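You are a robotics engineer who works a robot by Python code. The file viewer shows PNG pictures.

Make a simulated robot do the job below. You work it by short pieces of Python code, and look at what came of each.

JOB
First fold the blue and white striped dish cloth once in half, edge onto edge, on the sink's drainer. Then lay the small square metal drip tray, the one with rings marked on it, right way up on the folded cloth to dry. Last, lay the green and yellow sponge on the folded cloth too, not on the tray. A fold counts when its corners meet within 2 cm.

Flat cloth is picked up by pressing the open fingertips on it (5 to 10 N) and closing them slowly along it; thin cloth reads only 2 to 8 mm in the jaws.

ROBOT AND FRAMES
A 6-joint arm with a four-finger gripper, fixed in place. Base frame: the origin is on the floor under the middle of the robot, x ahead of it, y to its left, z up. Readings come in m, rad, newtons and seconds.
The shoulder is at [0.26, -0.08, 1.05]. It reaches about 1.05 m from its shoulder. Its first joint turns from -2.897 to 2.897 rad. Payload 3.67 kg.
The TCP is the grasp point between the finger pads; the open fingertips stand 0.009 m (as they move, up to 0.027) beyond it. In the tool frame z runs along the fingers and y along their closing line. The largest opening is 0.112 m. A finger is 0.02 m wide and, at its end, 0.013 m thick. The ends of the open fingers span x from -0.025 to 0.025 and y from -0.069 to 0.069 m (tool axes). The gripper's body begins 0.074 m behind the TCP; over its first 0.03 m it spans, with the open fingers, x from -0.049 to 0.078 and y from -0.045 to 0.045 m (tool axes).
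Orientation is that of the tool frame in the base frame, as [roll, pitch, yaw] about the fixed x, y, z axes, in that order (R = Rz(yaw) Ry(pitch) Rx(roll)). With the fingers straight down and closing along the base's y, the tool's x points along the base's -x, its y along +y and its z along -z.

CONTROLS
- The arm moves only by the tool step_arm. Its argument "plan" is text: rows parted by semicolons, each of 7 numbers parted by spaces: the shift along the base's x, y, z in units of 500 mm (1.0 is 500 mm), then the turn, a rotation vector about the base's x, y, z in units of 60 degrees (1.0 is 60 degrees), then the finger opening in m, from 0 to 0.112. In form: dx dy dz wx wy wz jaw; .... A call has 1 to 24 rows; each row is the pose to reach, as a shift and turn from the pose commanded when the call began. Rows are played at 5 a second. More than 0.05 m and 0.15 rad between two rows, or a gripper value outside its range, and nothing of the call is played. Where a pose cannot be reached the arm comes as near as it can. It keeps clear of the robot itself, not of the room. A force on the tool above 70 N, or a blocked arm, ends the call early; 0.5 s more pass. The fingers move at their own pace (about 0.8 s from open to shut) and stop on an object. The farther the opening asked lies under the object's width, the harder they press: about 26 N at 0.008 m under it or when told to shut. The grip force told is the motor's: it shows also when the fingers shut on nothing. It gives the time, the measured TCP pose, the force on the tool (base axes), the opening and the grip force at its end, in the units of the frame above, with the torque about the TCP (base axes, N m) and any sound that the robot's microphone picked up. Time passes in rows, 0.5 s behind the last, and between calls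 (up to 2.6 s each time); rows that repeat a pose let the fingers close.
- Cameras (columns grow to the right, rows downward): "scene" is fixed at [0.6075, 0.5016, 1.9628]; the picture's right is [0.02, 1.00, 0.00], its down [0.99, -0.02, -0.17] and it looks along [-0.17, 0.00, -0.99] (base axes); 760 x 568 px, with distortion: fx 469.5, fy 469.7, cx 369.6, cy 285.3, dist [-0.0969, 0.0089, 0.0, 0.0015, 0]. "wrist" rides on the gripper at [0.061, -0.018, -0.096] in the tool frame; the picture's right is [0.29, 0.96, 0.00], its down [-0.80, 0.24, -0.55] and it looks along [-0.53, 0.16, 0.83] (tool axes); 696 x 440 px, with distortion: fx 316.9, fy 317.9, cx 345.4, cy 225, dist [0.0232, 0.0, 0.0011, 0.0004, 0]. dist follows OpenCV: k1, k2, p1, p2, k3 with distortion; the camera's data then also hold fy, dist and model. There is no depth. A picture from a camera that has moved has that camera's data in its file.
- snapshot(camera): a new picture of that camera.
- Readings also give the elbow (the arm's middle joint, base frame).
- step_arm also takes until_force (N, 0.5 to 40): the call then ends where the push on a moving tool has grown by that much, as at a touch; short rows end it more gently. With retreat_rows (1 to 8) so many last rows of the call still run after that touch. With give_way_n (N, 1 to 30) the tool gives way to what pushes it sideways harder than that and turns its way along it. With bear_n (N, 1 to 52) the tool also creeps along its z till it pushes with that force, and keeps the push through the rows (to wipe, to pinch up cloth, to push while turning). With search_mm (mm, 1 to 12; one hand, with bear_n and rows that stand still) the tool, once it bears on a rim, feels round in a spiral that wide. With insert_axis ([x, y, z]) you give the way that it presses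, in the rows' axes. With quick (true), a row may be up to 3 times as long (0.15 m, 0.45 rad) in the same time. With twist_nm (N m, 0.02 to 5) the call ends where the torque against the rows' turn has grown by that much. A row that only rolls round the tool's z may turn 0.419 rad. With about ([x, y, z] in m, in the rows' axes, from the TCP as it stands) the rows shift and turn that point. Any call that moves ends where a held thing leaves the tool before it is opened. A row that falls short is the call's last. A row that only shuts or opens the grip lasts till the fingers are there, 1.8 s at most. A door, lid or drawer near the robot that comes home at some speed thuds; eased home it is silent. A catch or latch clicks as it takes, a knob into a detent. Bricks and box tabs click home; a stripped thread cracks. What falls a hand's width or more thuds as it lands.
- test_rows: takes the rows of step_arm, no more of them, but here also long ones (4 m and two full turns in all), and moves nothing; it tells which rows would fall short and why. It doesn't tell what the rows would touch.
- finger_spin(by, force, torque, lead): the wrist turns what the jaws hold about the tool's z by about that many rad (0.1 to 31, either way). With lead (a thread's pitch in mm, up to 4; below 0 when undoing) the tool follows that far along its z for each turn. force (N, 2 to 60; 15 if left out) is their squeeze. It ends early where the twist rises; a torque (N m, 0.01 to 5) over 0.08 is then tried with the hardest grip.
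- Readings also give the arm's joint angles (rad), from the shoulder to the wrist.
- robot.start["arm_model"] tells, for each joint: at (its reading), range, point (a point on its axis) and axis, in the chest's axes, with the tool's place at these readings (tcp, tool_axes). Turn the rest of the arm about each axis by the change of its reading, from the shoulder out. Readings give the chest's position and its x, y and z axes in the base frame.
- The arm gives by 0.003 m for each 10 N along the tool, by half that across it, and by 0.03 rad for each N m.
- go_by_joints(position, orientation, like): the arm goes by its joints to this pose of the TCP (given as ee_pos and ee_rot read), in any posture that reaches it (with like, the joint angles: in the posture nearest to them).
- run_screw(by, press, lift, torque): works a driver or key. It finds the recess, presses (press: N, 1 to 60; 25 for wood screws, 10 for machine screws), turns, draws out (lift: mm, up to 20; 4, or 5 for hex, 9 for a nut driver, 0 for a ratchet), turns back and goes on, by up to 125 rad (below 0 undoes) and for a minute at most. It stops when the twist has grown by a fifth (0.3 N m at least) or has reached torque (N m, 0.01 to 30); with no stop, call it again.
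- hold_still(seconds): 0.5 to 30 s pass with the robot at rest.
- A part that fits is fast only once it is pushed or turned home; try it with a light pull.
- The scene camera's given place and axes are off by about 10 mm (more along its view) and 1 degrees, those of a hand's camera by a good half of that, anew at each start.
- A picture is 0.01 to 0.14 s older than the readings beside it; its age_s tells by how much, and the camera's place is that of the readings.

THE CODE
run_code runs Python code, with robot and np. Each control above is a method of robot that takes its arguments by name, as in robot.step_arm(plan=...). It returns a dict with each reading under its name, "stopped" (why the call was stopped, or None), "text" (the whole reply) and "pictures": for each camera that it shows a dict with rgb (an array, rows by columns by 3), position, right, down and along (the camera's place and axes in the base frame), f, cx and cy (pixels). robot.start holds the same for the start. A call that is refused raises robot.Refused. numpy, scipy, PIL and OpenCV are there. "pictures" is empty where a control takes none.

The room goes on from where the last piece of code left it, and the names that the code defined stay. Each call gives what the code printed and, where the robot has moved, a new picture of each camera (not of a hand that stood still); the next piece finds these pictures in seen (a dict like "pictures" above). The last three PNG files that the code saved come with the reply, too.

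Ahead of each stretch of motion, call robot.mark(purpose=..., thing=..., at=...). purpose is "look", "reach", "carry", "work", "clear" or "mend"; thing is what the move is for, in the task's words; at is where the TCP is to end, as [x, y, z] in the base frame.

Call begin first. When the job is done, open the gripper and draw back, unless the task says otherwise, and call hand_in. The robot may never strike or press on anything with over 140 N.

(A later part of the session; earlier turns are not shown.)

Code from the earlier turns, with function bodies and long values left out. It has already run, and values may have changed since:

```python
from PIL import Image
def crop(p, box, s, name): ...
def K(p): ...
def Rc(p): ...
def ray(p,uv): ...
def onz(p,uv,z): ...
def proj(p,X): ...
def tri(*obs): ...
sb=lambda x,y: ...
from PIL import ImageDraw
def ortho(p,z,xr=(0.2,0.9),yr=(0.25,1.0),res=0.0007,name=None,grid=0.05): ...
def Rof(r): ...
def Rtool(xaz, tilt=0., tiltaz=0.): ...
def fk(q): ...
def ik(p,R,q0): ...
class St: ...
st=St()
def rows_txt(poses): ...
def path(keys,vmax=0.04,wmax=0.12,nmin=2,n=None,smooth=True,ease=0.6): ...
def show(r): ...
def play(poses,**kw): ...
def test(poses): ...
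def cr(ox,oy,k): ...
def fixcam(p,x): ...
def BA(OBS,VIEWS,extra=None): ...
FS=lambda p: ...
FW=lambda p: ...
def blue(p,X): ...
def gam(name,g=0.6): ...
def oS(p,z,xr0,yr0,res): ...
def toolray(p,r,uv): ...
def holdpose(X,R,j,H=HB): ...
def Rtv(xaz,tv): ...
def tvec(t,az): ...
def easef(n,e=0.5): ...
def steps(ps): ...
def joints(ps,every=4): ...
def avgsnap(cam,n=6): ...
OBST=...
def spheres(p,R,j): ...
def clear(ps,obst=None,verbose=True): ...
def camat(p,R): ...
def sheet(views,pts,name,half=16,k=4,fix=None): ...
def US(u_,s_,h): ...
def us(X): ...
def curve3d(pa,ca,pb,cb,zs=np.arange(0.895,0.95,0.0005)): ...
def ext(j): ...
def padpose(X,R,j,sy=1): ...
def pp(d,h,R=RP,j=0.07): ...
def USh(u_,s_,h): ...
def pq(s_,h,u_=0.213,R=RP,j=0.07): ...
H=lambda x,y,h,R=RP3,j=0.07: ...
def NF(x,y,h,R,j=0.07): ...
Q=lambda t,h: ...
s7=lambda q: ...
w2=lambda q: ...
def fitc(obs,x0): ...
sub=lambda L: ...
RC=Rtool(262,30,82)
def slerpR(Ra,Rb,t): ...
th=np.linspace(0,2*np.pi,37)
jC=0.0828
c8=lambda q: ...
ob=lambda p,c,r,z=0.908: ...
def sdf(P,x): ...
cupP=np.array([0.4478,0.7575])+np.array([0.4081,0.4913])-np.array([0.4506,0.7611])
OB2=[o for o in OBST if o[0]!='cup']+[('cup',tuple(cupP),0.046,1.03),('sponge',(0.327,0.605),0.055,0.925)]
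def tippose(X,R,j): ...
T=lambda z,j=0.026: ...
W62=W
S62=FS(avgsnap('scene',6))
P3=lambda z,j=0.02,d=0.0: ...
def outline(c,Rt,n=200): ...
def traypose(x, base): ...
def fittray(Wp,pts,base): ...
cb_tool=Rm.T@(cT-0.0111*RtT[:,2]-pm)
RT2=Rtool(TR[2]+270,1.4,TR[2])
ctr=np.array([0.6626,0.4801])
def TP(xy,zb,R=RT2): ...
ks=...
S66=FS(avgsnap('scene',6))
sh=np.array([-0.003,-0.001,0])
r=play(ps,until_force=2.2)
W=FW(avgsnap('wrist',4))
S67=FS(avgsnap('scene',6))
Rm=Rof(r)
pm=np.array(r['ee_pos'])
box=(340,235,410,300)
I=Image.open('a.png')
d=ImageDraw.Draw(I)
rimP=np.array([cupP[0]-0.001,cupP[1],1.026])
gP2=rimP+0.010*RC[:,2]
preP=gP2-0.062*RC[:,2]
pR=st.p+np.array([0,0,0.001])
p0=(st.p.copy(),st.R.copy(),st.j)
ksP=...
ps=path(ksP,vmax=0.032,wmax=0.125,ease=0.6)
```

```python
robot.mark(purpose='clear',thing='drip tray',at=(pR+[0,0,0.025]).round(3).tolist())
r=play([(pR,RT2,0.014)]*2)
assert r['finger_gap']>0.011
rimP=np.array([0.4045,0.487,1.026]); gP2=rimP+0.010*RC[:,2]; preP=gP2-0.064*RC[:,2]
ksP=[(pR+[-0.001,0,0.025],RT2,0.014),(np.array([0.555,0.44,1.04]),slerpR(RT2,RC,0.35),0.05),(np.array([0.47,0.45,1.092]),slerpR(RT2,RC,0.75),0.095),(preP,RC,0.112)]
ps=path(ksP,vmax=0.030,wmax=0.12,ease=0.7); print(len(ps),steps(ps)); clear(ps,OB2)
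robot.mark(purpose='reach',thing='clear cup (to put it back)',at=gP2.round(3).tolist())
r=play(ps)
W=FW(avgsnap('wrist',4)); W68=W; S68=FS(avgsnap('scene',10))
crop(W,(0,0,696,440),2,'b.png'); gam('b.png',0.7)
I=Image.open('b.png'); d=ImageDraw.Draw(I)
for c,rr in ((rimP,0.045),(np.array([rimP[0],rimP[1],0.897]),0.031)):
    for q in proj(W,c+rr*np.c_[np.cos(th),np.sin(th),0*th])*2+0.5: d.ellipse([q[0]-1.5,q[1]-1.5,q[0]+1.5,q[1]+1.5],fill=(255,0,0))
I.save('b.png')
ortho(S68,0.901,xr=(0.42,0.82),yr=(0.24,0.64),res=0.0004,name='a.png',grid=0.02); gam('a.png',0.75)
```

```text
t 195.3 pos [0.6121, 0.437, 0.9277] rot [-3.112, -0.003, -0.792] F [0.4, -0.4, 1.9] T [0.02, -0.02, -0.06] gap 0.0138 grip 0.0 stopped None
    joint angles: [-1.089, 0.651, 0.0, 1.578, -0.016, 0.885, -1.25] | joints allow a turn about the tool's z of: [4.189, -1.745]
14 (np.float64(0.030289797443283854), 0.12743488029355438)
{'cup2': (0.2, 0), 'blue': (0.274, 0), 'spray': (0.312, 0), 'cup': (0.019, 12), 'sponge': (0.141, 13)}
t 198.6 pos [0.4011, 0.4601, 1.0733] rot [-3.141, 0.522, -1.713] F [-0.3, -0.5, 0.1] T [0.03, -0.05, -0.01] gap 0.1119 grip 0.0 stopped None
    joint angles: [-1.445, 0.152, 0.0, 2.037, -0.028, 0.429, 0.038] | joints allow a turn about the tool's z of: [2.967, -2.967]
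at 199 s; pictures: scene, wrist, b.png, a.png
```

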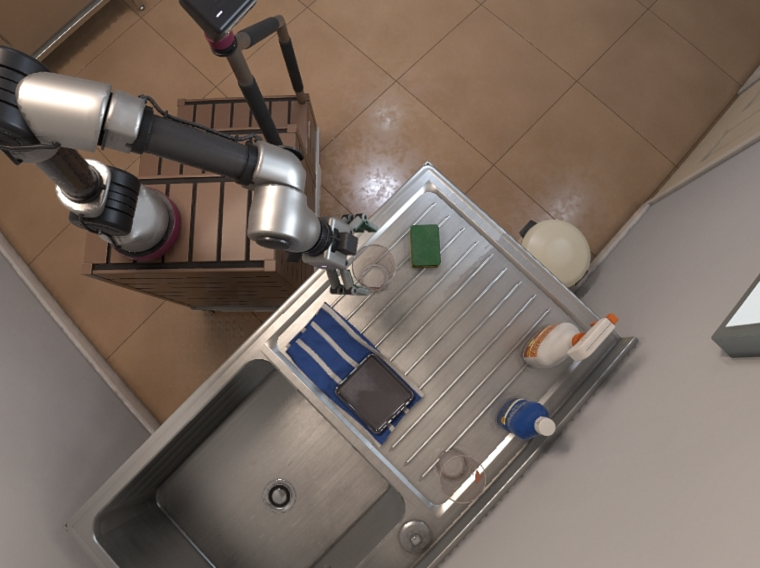

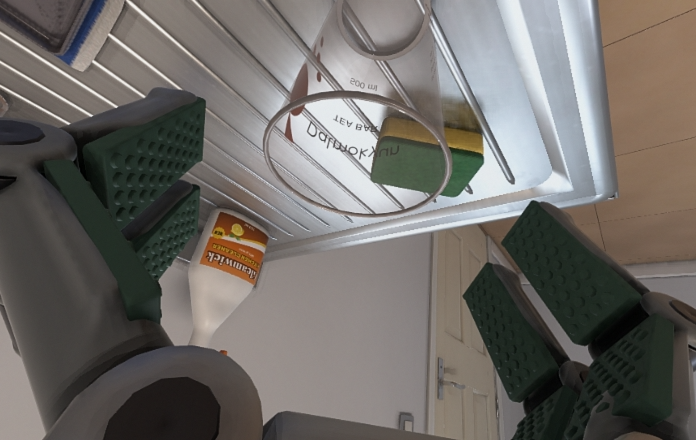

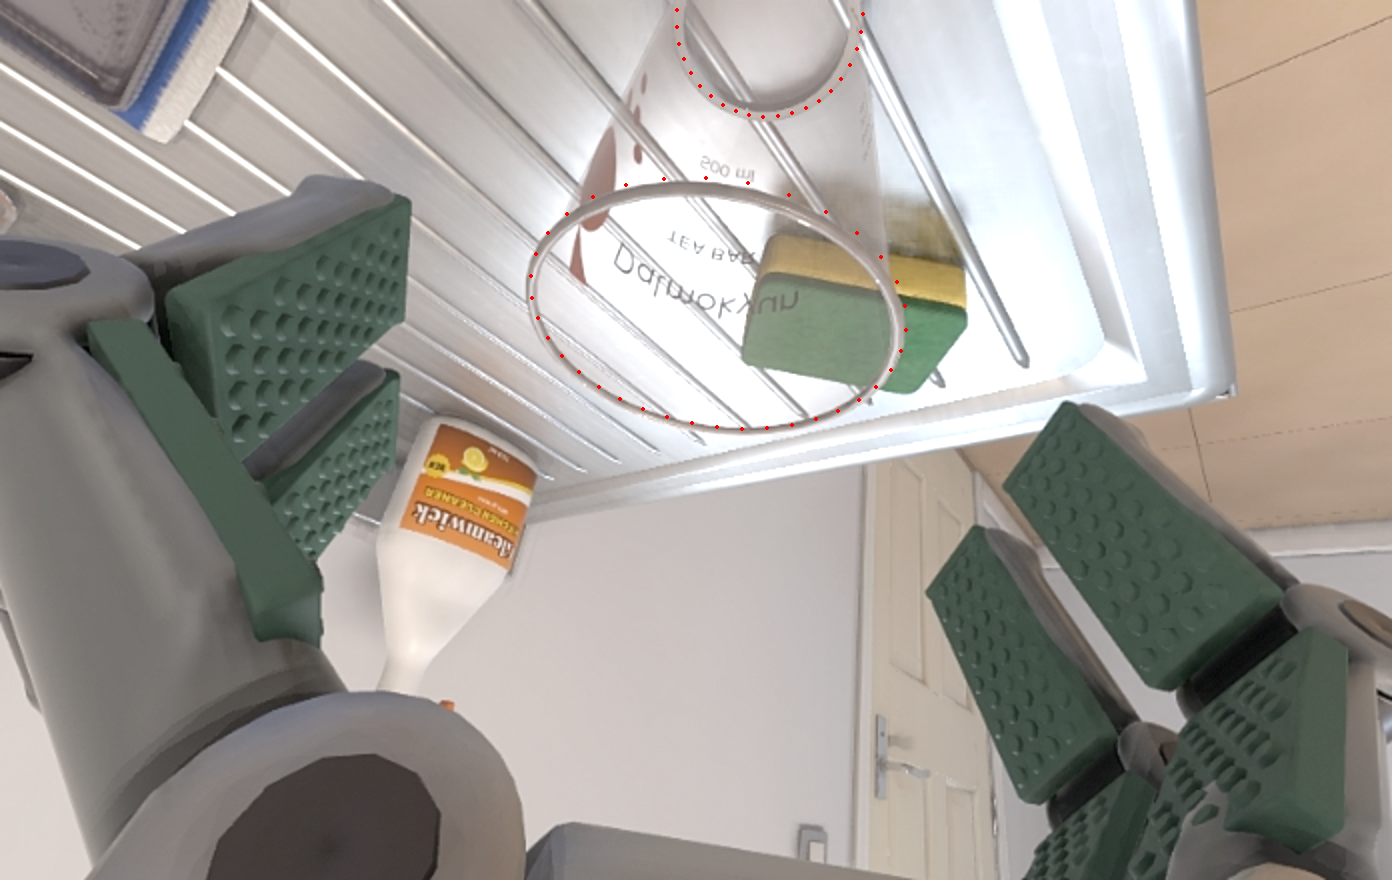

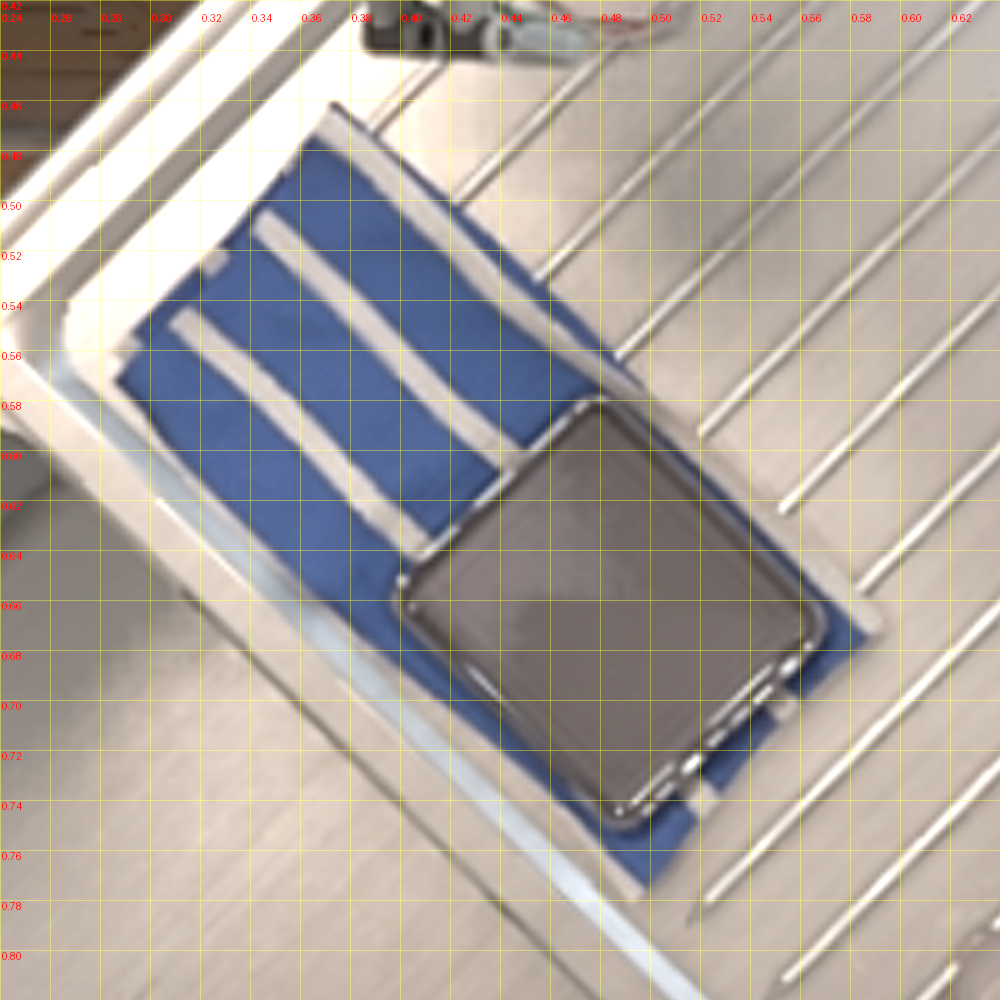

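```python
gP2=np.array([0.405,0.487,1.027])+0.010*RC[:,2]
robot.mark(purpose='reach',thing='clear cup (to put it back)',at=gP2.round(3).tolist())
ps=path([(gP2,RC,0.106)],vmax=0.016)
ps+=[(gP2,RC,0.095),(gP2,RC,0.0828),(gP2,RC,0.0828)]
r=play(ps)
W=FW(avgsnap('wrist',3)); W69=W
crop(W,(0,0,696,440),2,'b.png'); gam('b.png',0.7)
ortho(S68,0.895,xr=(0.35,0.60),yr=(0.65,0.90),res=0.00025,name='a.png',grid=0.02)
```

```text
t 201.2 pos [0.4061, 0.4913, 1.0181] rot [-3.136, 0.521, -1.711] F [0.0, -1.4, 2.5] T [-0.03, -0.02, -0.01] gap 0.0843 grip 4.9 stopped None
    mean force: [0.07, -0.11, 0.86] | joint angles: [-1.443, 0.29, 0.0, 2.012, -0.038, 0.318, 0.047] | joints allow a turn about the tool's z of: [2.967, -2.967]
at 201 s; pictures: scene, wrist, b.png, a.png
```

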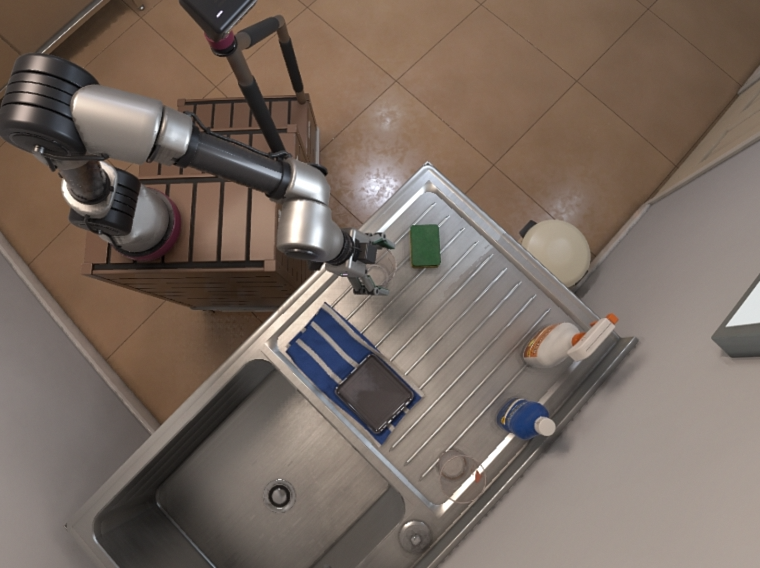

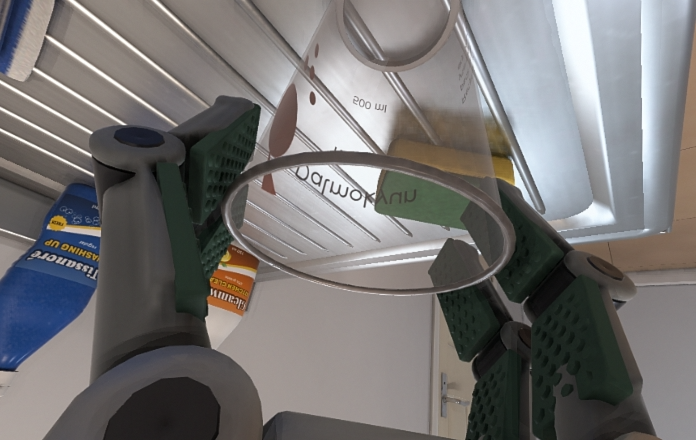

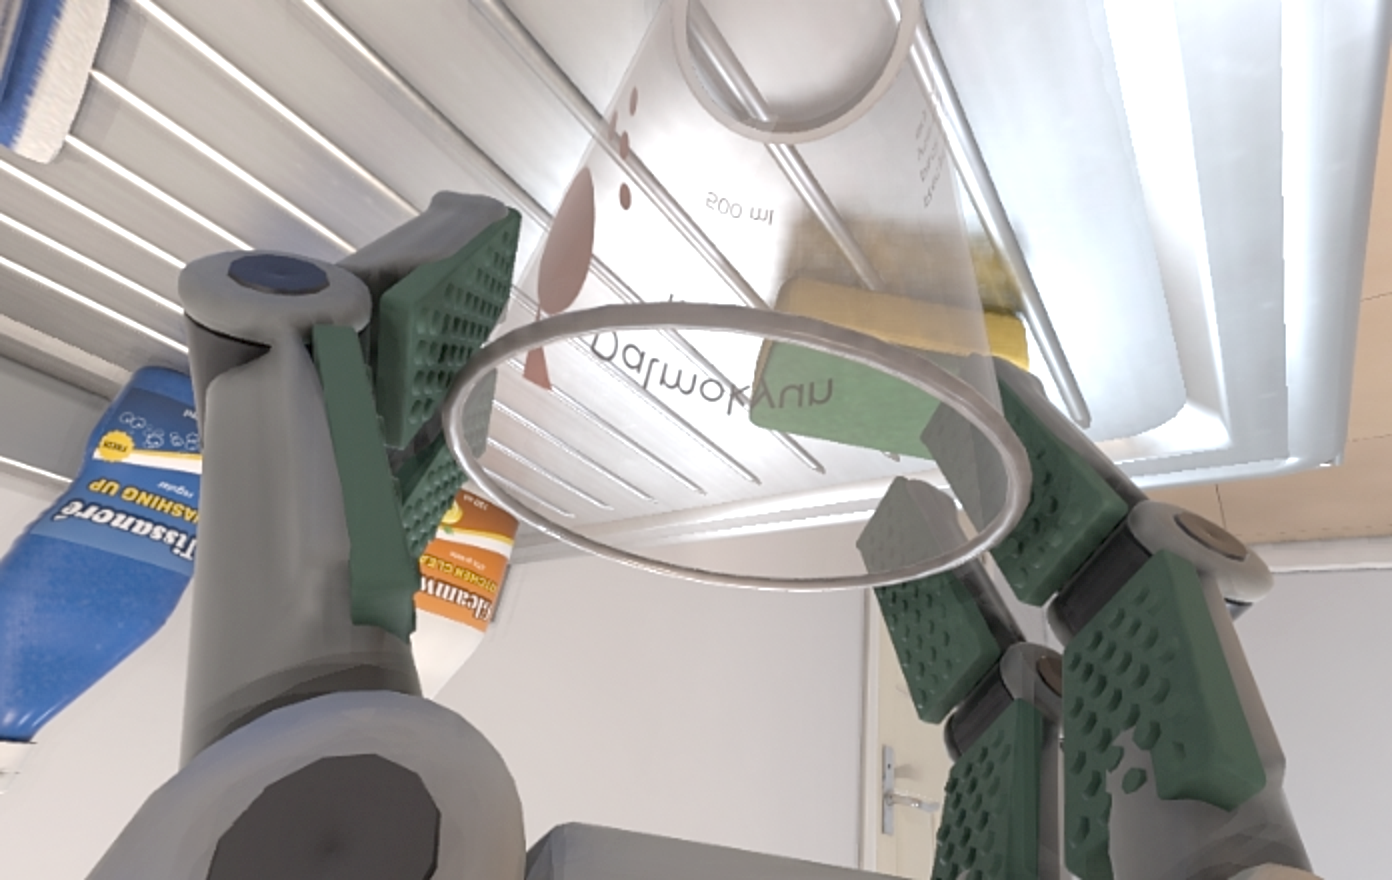

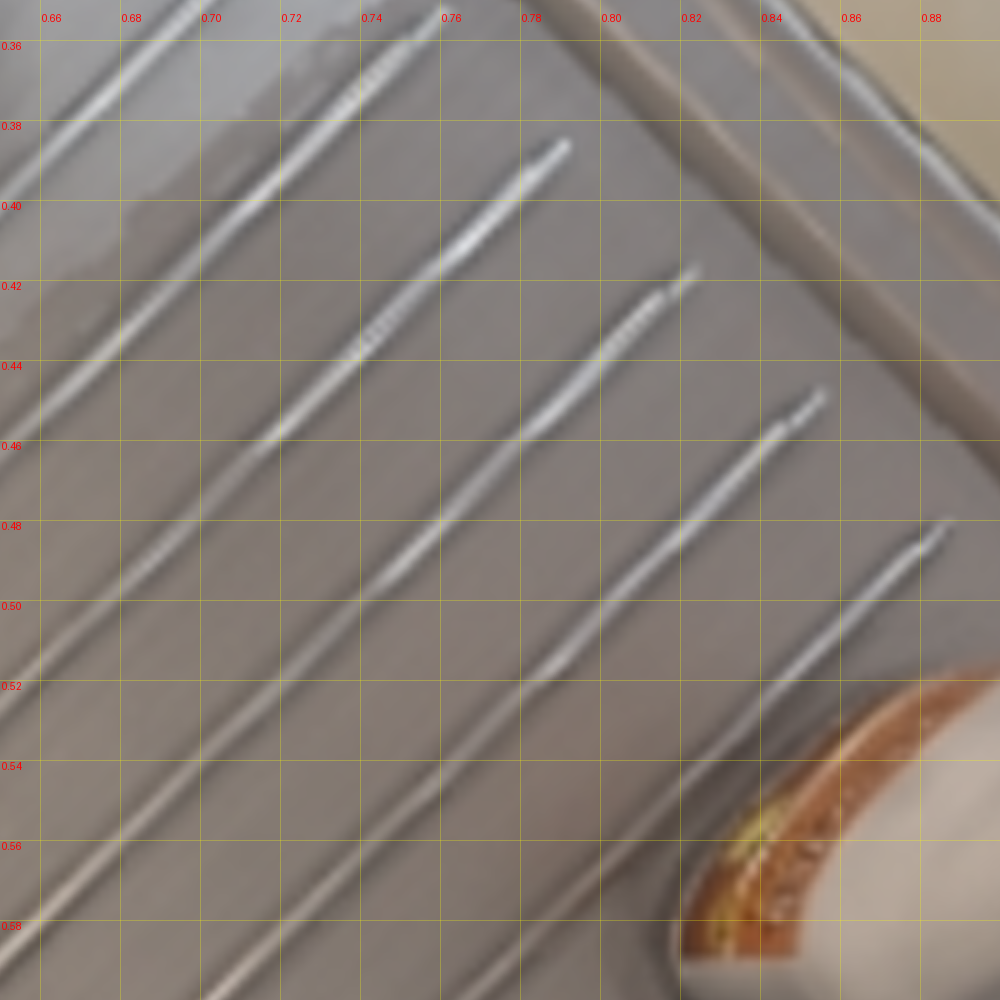

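```python
g0=st.p.copy(); dH=np.array([0.4498-0.4045,0.7592-0.4865,0]); gH=g0+dH
robot.mark(purpose='carry',thing='clear cup (to put it back)',at=gH.round(3).tolist())
ks=[(g0+[0.001,0.003,0.02],RC,jC),(g0+0.22*dH+[0,0,0.04],RC,jC),(g0+0.8*dH+[0,0,0.036],RC,jC),(gH+[0,0,0.008],RC,jC)]
ps=path(ks,vmax=0.028,ease=0.9); print(len(ps),steps(ps))
r=play(ps)
assert r['stopped'] is None and r['gripper_force']>2
p0=st.p.copy()
ps=[(p0+[0,0,-dz],RC,jC) for dz in (0.003,0.0055,0.0075,0.009,0.0105,0.012,0.0135)]
r=play(ps,until_force=1.6)
W=FW(avgsnap('wrist',3)); W70=W; S70=FS(avgsnap('scene',8))
crop(W,(0,0,696,440),2,'b.png'); gam('b.png',0.7)
```

```text
16 (np.float64(0.02800402156370982), 0.0)
t 204.7 pos [0.4518, 0.7664, 1.0269] rot [-3.137, 0.519, -1.709] F [-0.4, 0.7, -0.2] T [0.0, -0.02, -0.01] gap 0.0843 grip 3.9 stopped None
    joint angles: [-1.431, 0.948, 0.0, 0.812, -0.007, 0.862, 0.003] | joints allow a turn about the tool's z of: [2.967, -2.967]
t 206.2 pos [0.4522, 0.7658, 1.0196] rot [-3.139, 0.521, -1.71] F [0.5, 0.1, -0.9] T [0.02, -0.02, 0.01] gap 0.0843 grip 3.9 stopped stopped in row 5: the force on the tool changed by as much as was asked; the commanded pose now lies on the row's line, as far along as the tool got
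    joint angles: [-1.429, 0.949, 0.0, 0.829, -0.005, 0.841, 0.002] | joints allow a turn about the tool's z of: [2.967, -2.967] | stopped in row 5: the force on the tool changed by as much as was asked; the commanded pose now lies on the row's line, as far along as the tool got
at 206 s; pictures: scene, wrist, b.png
```

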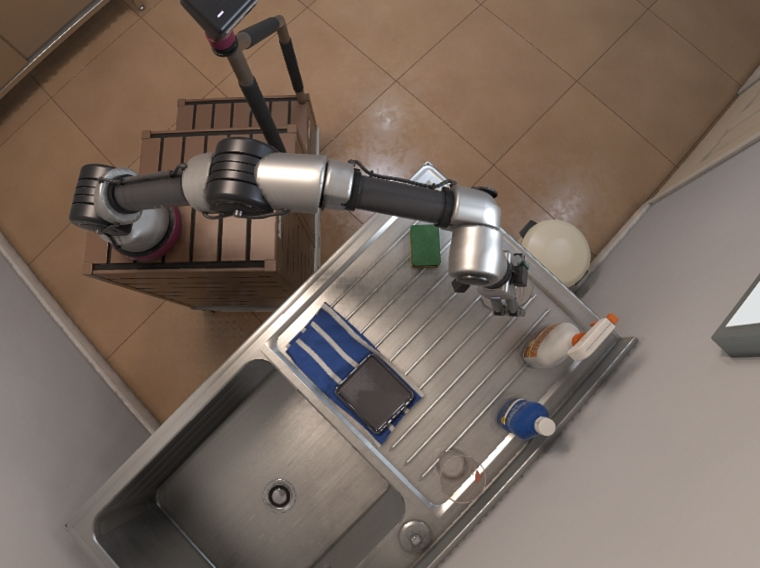

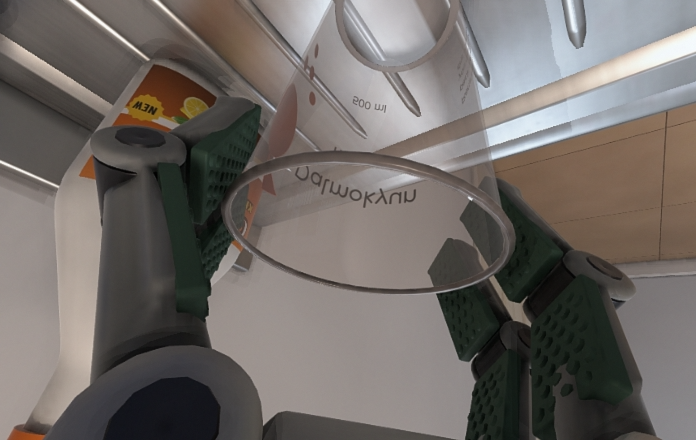

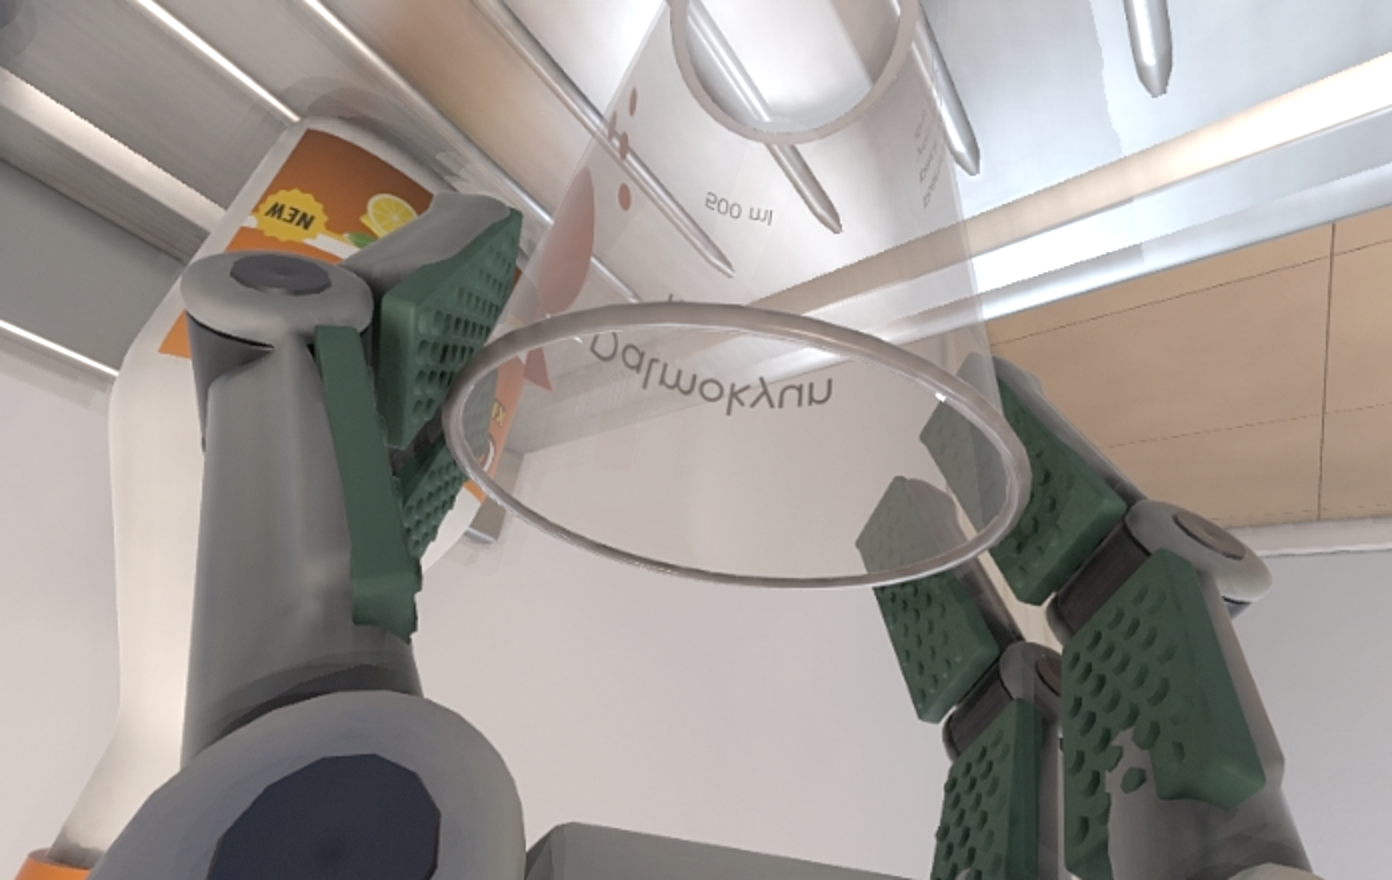

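```python
ortho(S68,0.925,xr=(0.25,0.41),yr=(0.53,0.69),res=0.0002,name='a.png',grid=0.01)
ortho(W68,0.925,xr=(0.25,0.41),yr=(0.53,0.69),res=0.0002,name='b.png',grid=0.01)
ortho(W62,0.925,xr=(0.25,0.41),yr=(0.53,0.69),res=0.0002,name='c.png',grid=0.01); gam('c.png')
```

```text
at 206 s; pictures: a.png, b.png, c.png
```

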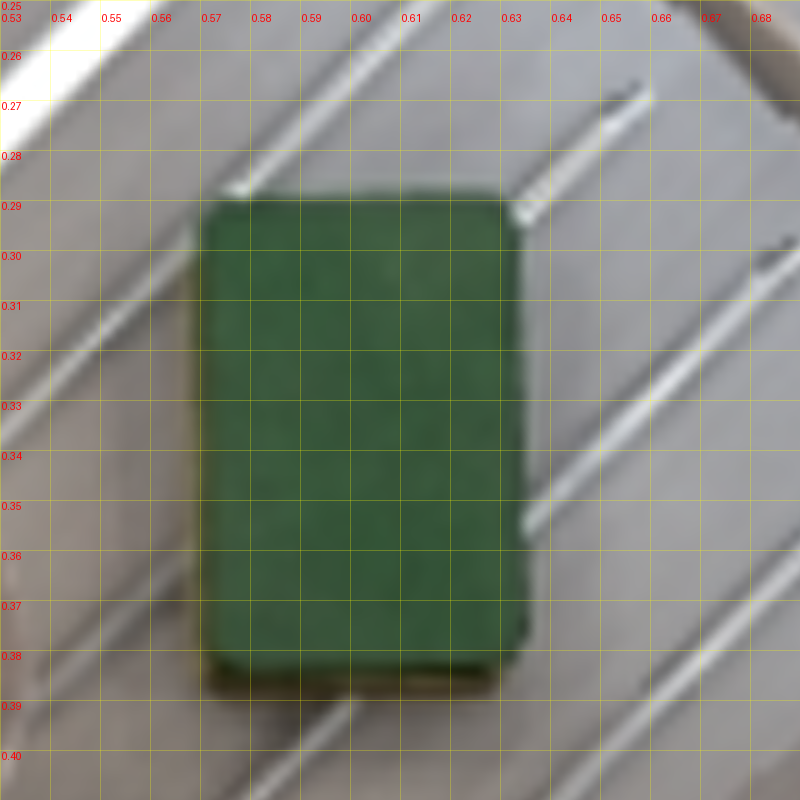

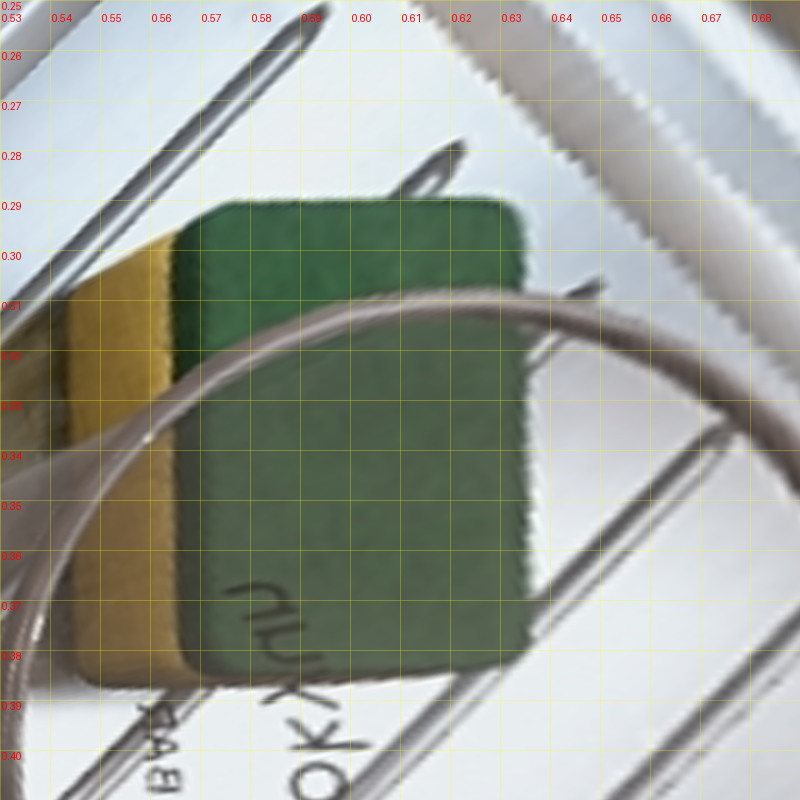

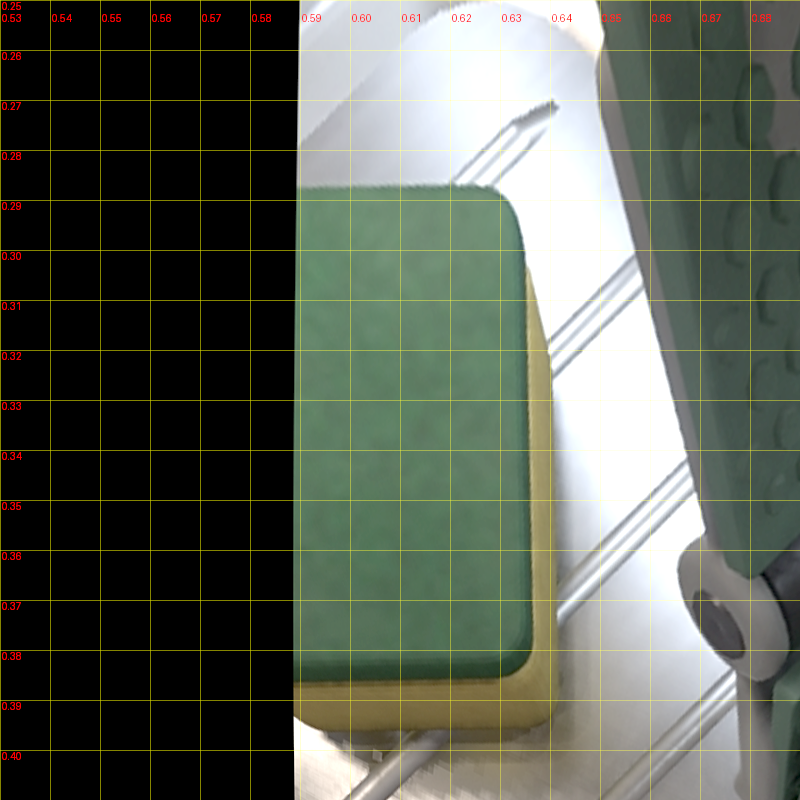

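```python
st.R=RC; pRel=st.p.copy()
robot.mark(purpose='clear',thing='clear cup (put back)',at=(pRel-0.06*RC[:,2]).round(3).tolist())
r=play([(pRel,RC,0.096),(pRel,RC,0.108)])
assert r['finger_gap']>0.104
st.p=np.array(r['ee_pos'])
OB3=[o for o in OBST if o[0]!='cup']+[('cup',(0.4505,0.761),0.046,1.03)]
RS=Rtool(181); sp0=np.array([0.3365,0.603,0.9275])
ksS=[(st.p-0.045*RC[:,2],RC,0.108),(np.array([0.425,0.70,1.078]),slerpR(RC,RS,0.15),0.106),(np.array([0.365,0.63,1.04]),slerpR(RC,RS,0.7),0.096),(sp0+[0,0,0.05],RS,0.09)]
ps=path(ksS,vmax=0.028,wmax=0.125,ease=0.5); print(len(ps),steps(ps)); joints(ps)
for i in range(len(ps)): clear(ps[i:i+1],OB3[-1:])
clear(ps,OB3); test(ps)
```

```text
t 206.9 pos [0.4523, 0.7662, 1.0199] rot [-3.14, 0.518, -1.711] F [0.0, -0.8, 0.2] T [-0.05, -0.01, -0.01] gap 0.1085 grip 0.1 stopped None
    mean force: [-0.08, -0.02, -0.02] | joint angles: [-1.429, 0.953, 0.0, 0.82, -0.003, 0.848, 0.002] | joints allow a turn about the tool's z of: [2.967, -2.967]
18 (np.float64(0.024742203865991425), 0.12043427183479752)
0 [0.452  0.7613 1.033 ] [-1.42  0.93  0.    0.83  0.    0.86 -0.01] 0.0 wrist [0.436 0.644 1.238]
4 [0.4293 0.7063 1.0771] [-1.46  0.75  0.    1.06 -0.07  0.86  0.24] 0.0 wrist [0.405 0.602 1.288]
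8 [0.3927 0.6591 1.0663] [-1.52  0.69  0.    1.17 -0.15  0.99  0.77] 0.0 wrist [0.361 0.592 1.291]
12 [0.3617 0.6266 1.0359] [-1.55  0.71  0.    1.18 -0.1   1.13  1.2 ] 0.0 wrist [0.34  0.599 1.27 ]
16 [0.3398 0.6059 0.987 ] [-1.56  0.76  0.    1.21 -0.02  1.16  1.5 ] 0.0 wrist [0.336 0.602 1.223]
17 [0.3365 0.603  0.9775] [-1.56  0.76  0.    1.22 -0.    1.16  1.54] 0.0 wrist [0.336 0.603 1.214]
{'cup': (0.001, 0)}
{'cup': (0.002, 0)}
{'cup': (0.007, 0)}
{'cup': (0.018, 0)}
{'cup': (0.031, 0)}
{'cup': (0.037, 0)}
{'cup': (0.046, 0)}
{'cup': (0.049, 0)}
{'cup': (0.05, 0)}
{'cup': (0.052, 0)}
{'cup': (0.054, 0)}
{'cup': (0.058, 0)}
{'cup': (0.064, 0)}
{'cup': (0.069, 0)}
{'cup': (0.072, 0)}
{'cup': (0.075, 0)}
{'cup': (0.079, 0)}
{'cup': (0.081, 0)}
{'cup2': (0.253, 2), 'blue': (0.136, 0), 'spray': (0.028, 0), 'cup': (0.001, 0)}
every row is in reach
at 207 s; pictures: scene, wrist
```

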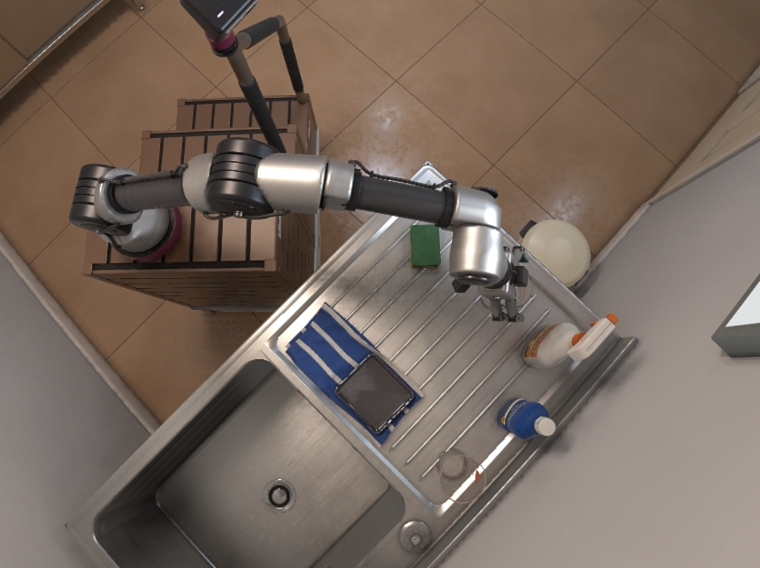

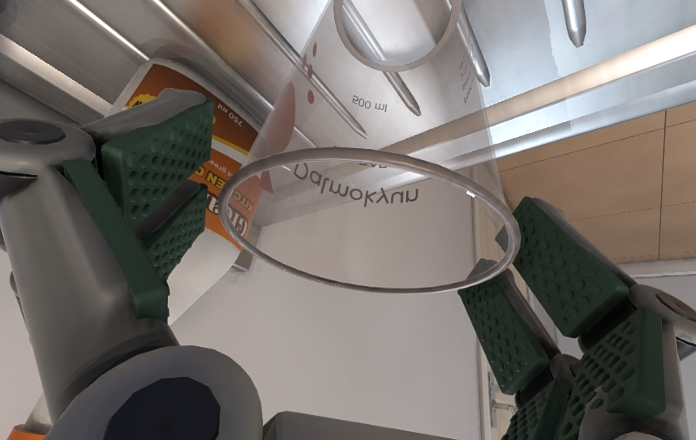

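```python
robot.mark(purpose='reach',thing='sponge',at=sp0.round(3).tolist())
r=play(ps)
W=FW(avgsnap('wrist',4)); W71=W; S71=FS(avgsnap('scene',8))
crop(W,(0,0,696,440),2,'b.png'); gam('b.png',0.7)
ortho(W71,0.925,xr=(0.25,0.41),yr=(0.53,0.69),res=0.0002,name='c.png',grid=0.01); gam('c.png')
```

```text
t 211.1 pos [0.3349, 0.6023, 0.9772] rot [-3.134, -0.002, -3.126] F [-0.1, -0.8, -0.6] T [0.01, 0.02, 0.01] gap 0.0906 grip 0.0 stopped None
    joint angles: [-1.562, 0.763, 0.0, 1.216, 0.0, 1.169, 1.546] | joints allow a turn about the tool's z of: [1.396, -4.538]
at 211 s; pictures: scene, wrist, b.png, c.png
```

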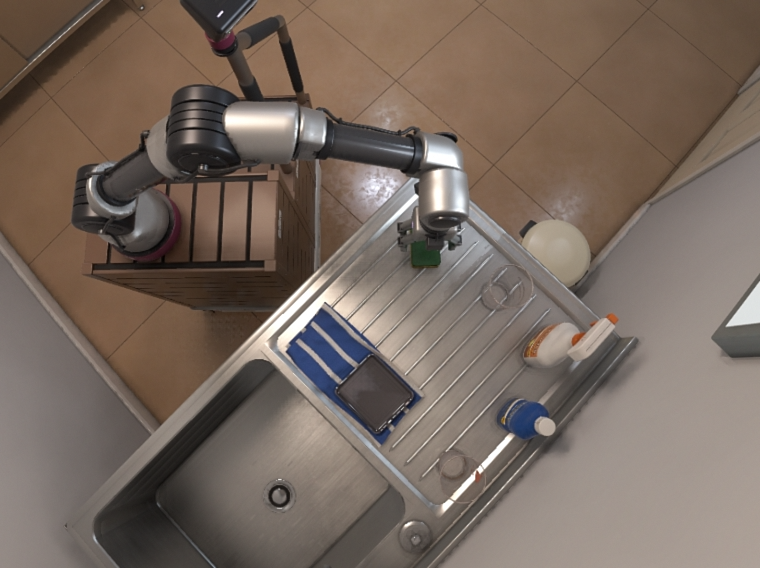

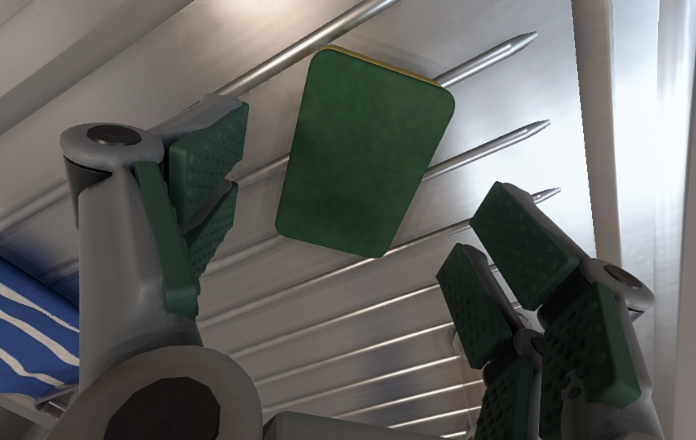

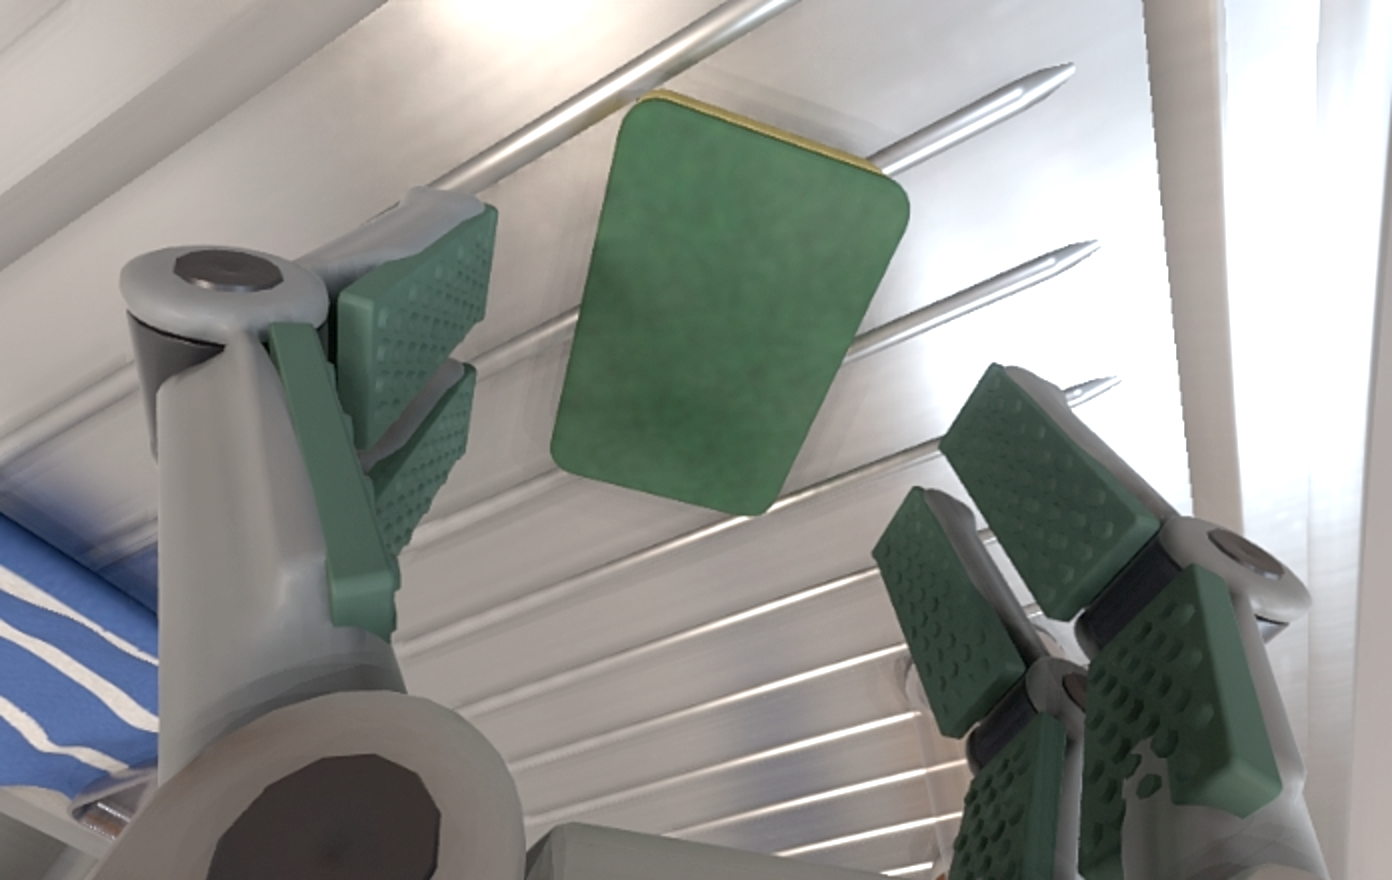

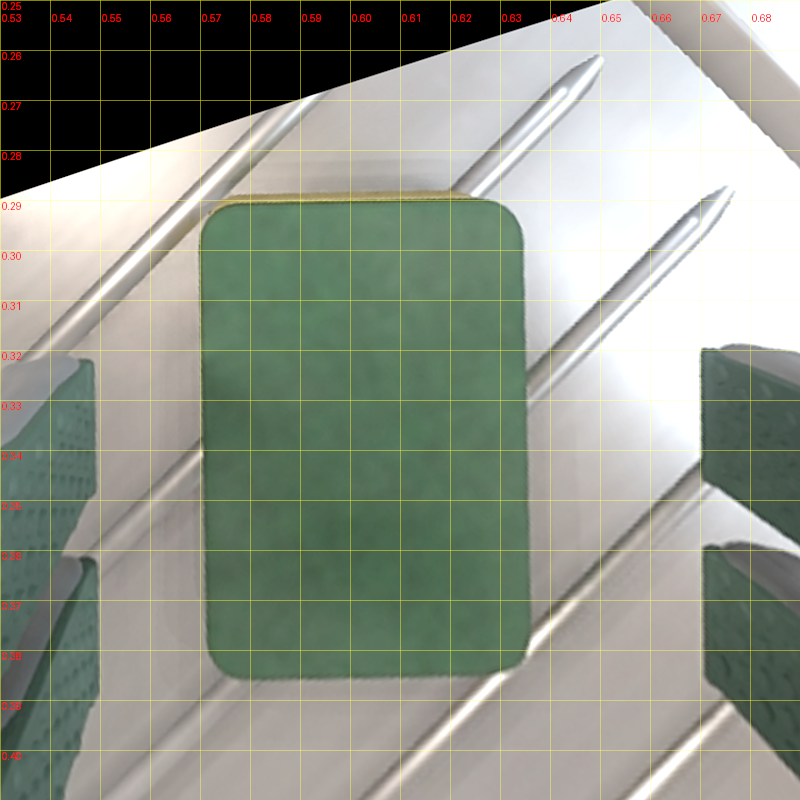

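```python
sp0=np.array([0.3385,0.6033,0.9278])
robot.mark(purpose='reach',thing='sponge',at=sp0.round(3).tolist())
ps=path([(sp0,RS,0.084)],vmax=0.014)+[(sp0,RS,0.059),(sp0,RS,0.059)]
r=play(ps)
W=FW(avgsnap('wrist',3)); W72=W
crop(W,(0,0,696,440),2,'b.png'); gam('b.png',0.7)
```

```text
t 213.2 pos [0.3364, 0.6022, 0.9283] rot [-3.135, 0.001, -3.125] F [0.1, -0.5, 1.3] T [-0.01, 0.04, 0.01] gap 0.0608 grip 4.2 stopped None
    mean force: [-0.28, -0.03, 1.67] | joint angles: [-1.56, 0.81, 0.0, 1.265, -0.003, 1.072, 1.546] | joints allow a turn about the tool's z of: [1.396, -4.538]
at 213 s; pictures: scene, wrist, b.png
```

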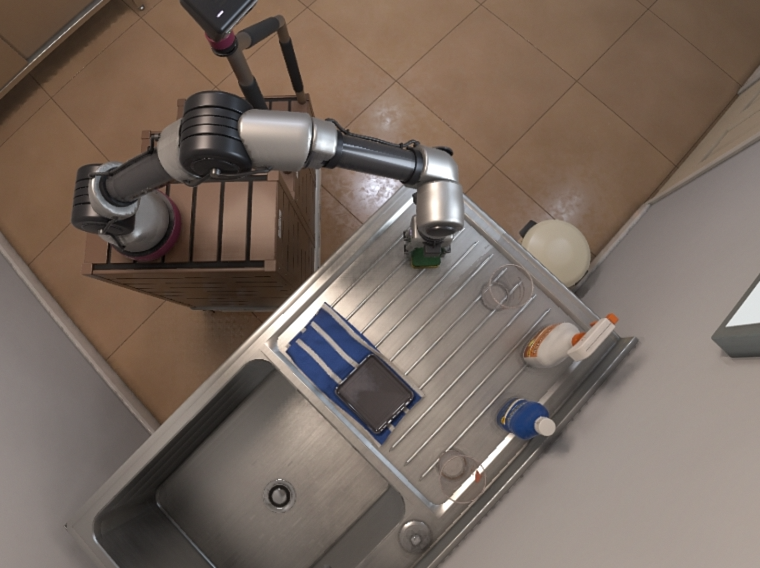

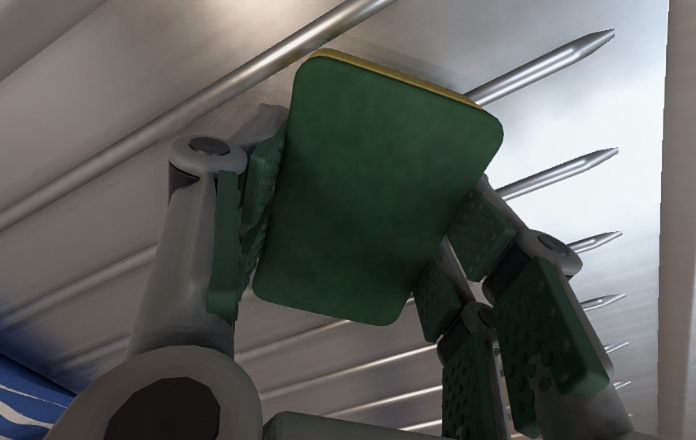

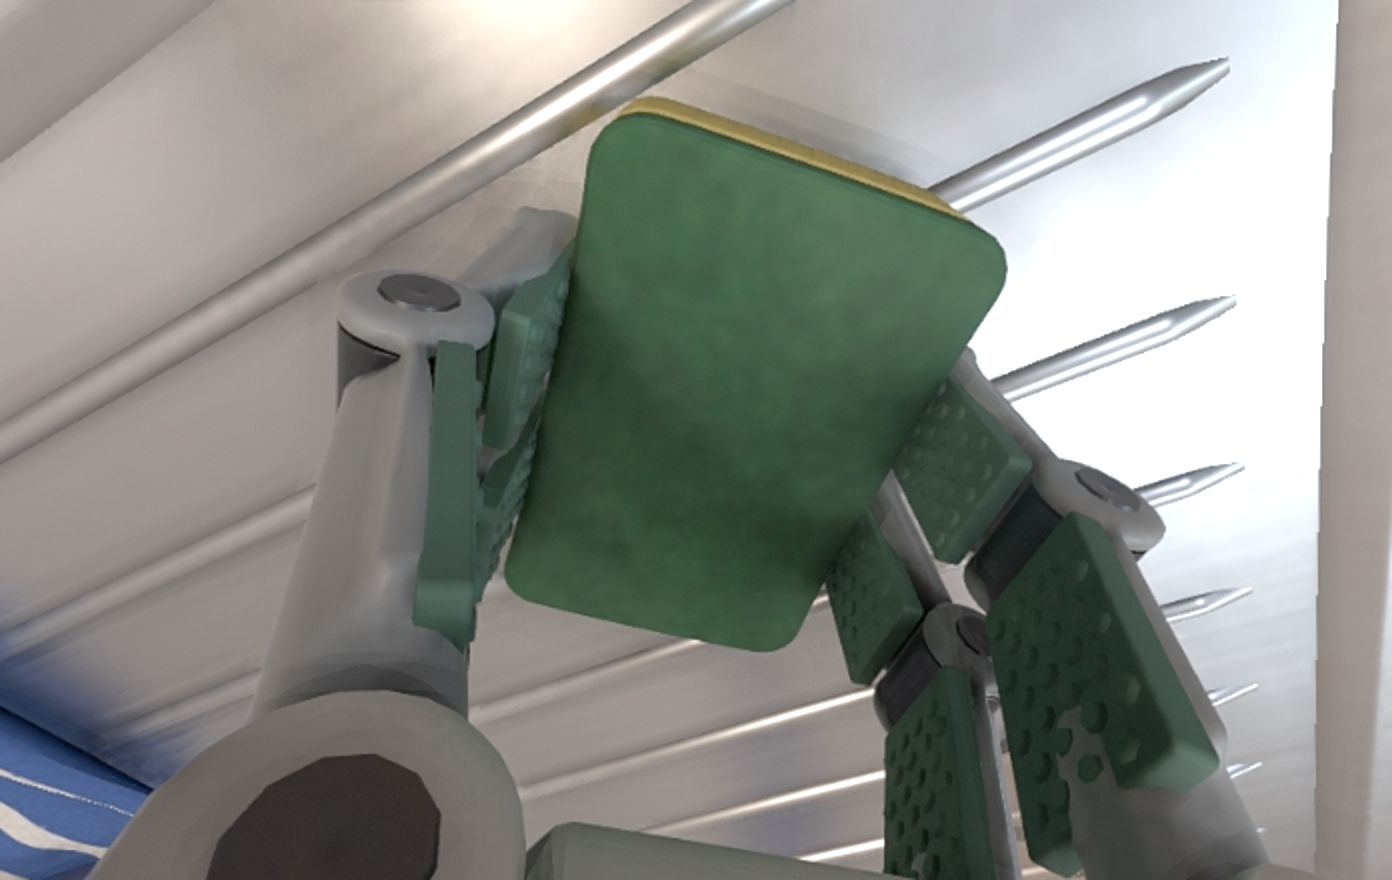

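```python
RS2=Rtool(135); jS=0.059
tS=np.array([0.5664,0.3783,0.931]); s0=st.p.copy(); dS=tS-s0; dS[2]=0
robot.mark(purpose='carry',thing='sponge',at=tS.round(3).tolist())
ksS=[(s0+[0.002,-0.002,0.02],RS,jS),(s0+0.25*dS+[0,0,0.048],slerpR(RS,RS2,0.22),jS),(s0+0.85*dS+[0,0,0.045],slerpR(RS,RS2,0.9),jS),(tS+[0,0,0.015],RS2,jS)]
ps=path(ksS,vmax=0.032,ease=0.8); print(len(ps),steps(ps)); clear(ps,OB3)
r=play(ps)
W=FW(avgsnap('wrist',3)); W73=W; S73=FS(avgsnap('scene',6))
crop(W,(0,0,696,440),2,'b.png'); gam('b.png',0.7)
ortho(S73,0.905,xr=(0.42,0.82),yr=(0.24,0.64),res=0.0004,name='a.png',grid=0.02); gam('a.png',0.75)
```

```text
16 (np.float64(0.03133082026349033), 0.09784272431513391)
{'cup2': (0.264, 12), 'blue': (0.296, 7), 'spray': (0.215, 0), 'cup': (0.091, 1)}
t 216.9 pos [0.5658, 0.3773, 0.946] rot [-3.138, 0.0, 2.359] F [-1.3, -0.6, -0.5] T [0.02, 0.0, -0.01] gap 0.0608 grip 3.2 stopped None
    joint angles: [-1.108, 0.496, 0.0, 1.801, 0.0, 0.846, 1.89] | joints allow a turn about the tool's z of: [1.047, -4.887]
at 217 s; pictures: scene, wrist, b.png, a.png
```

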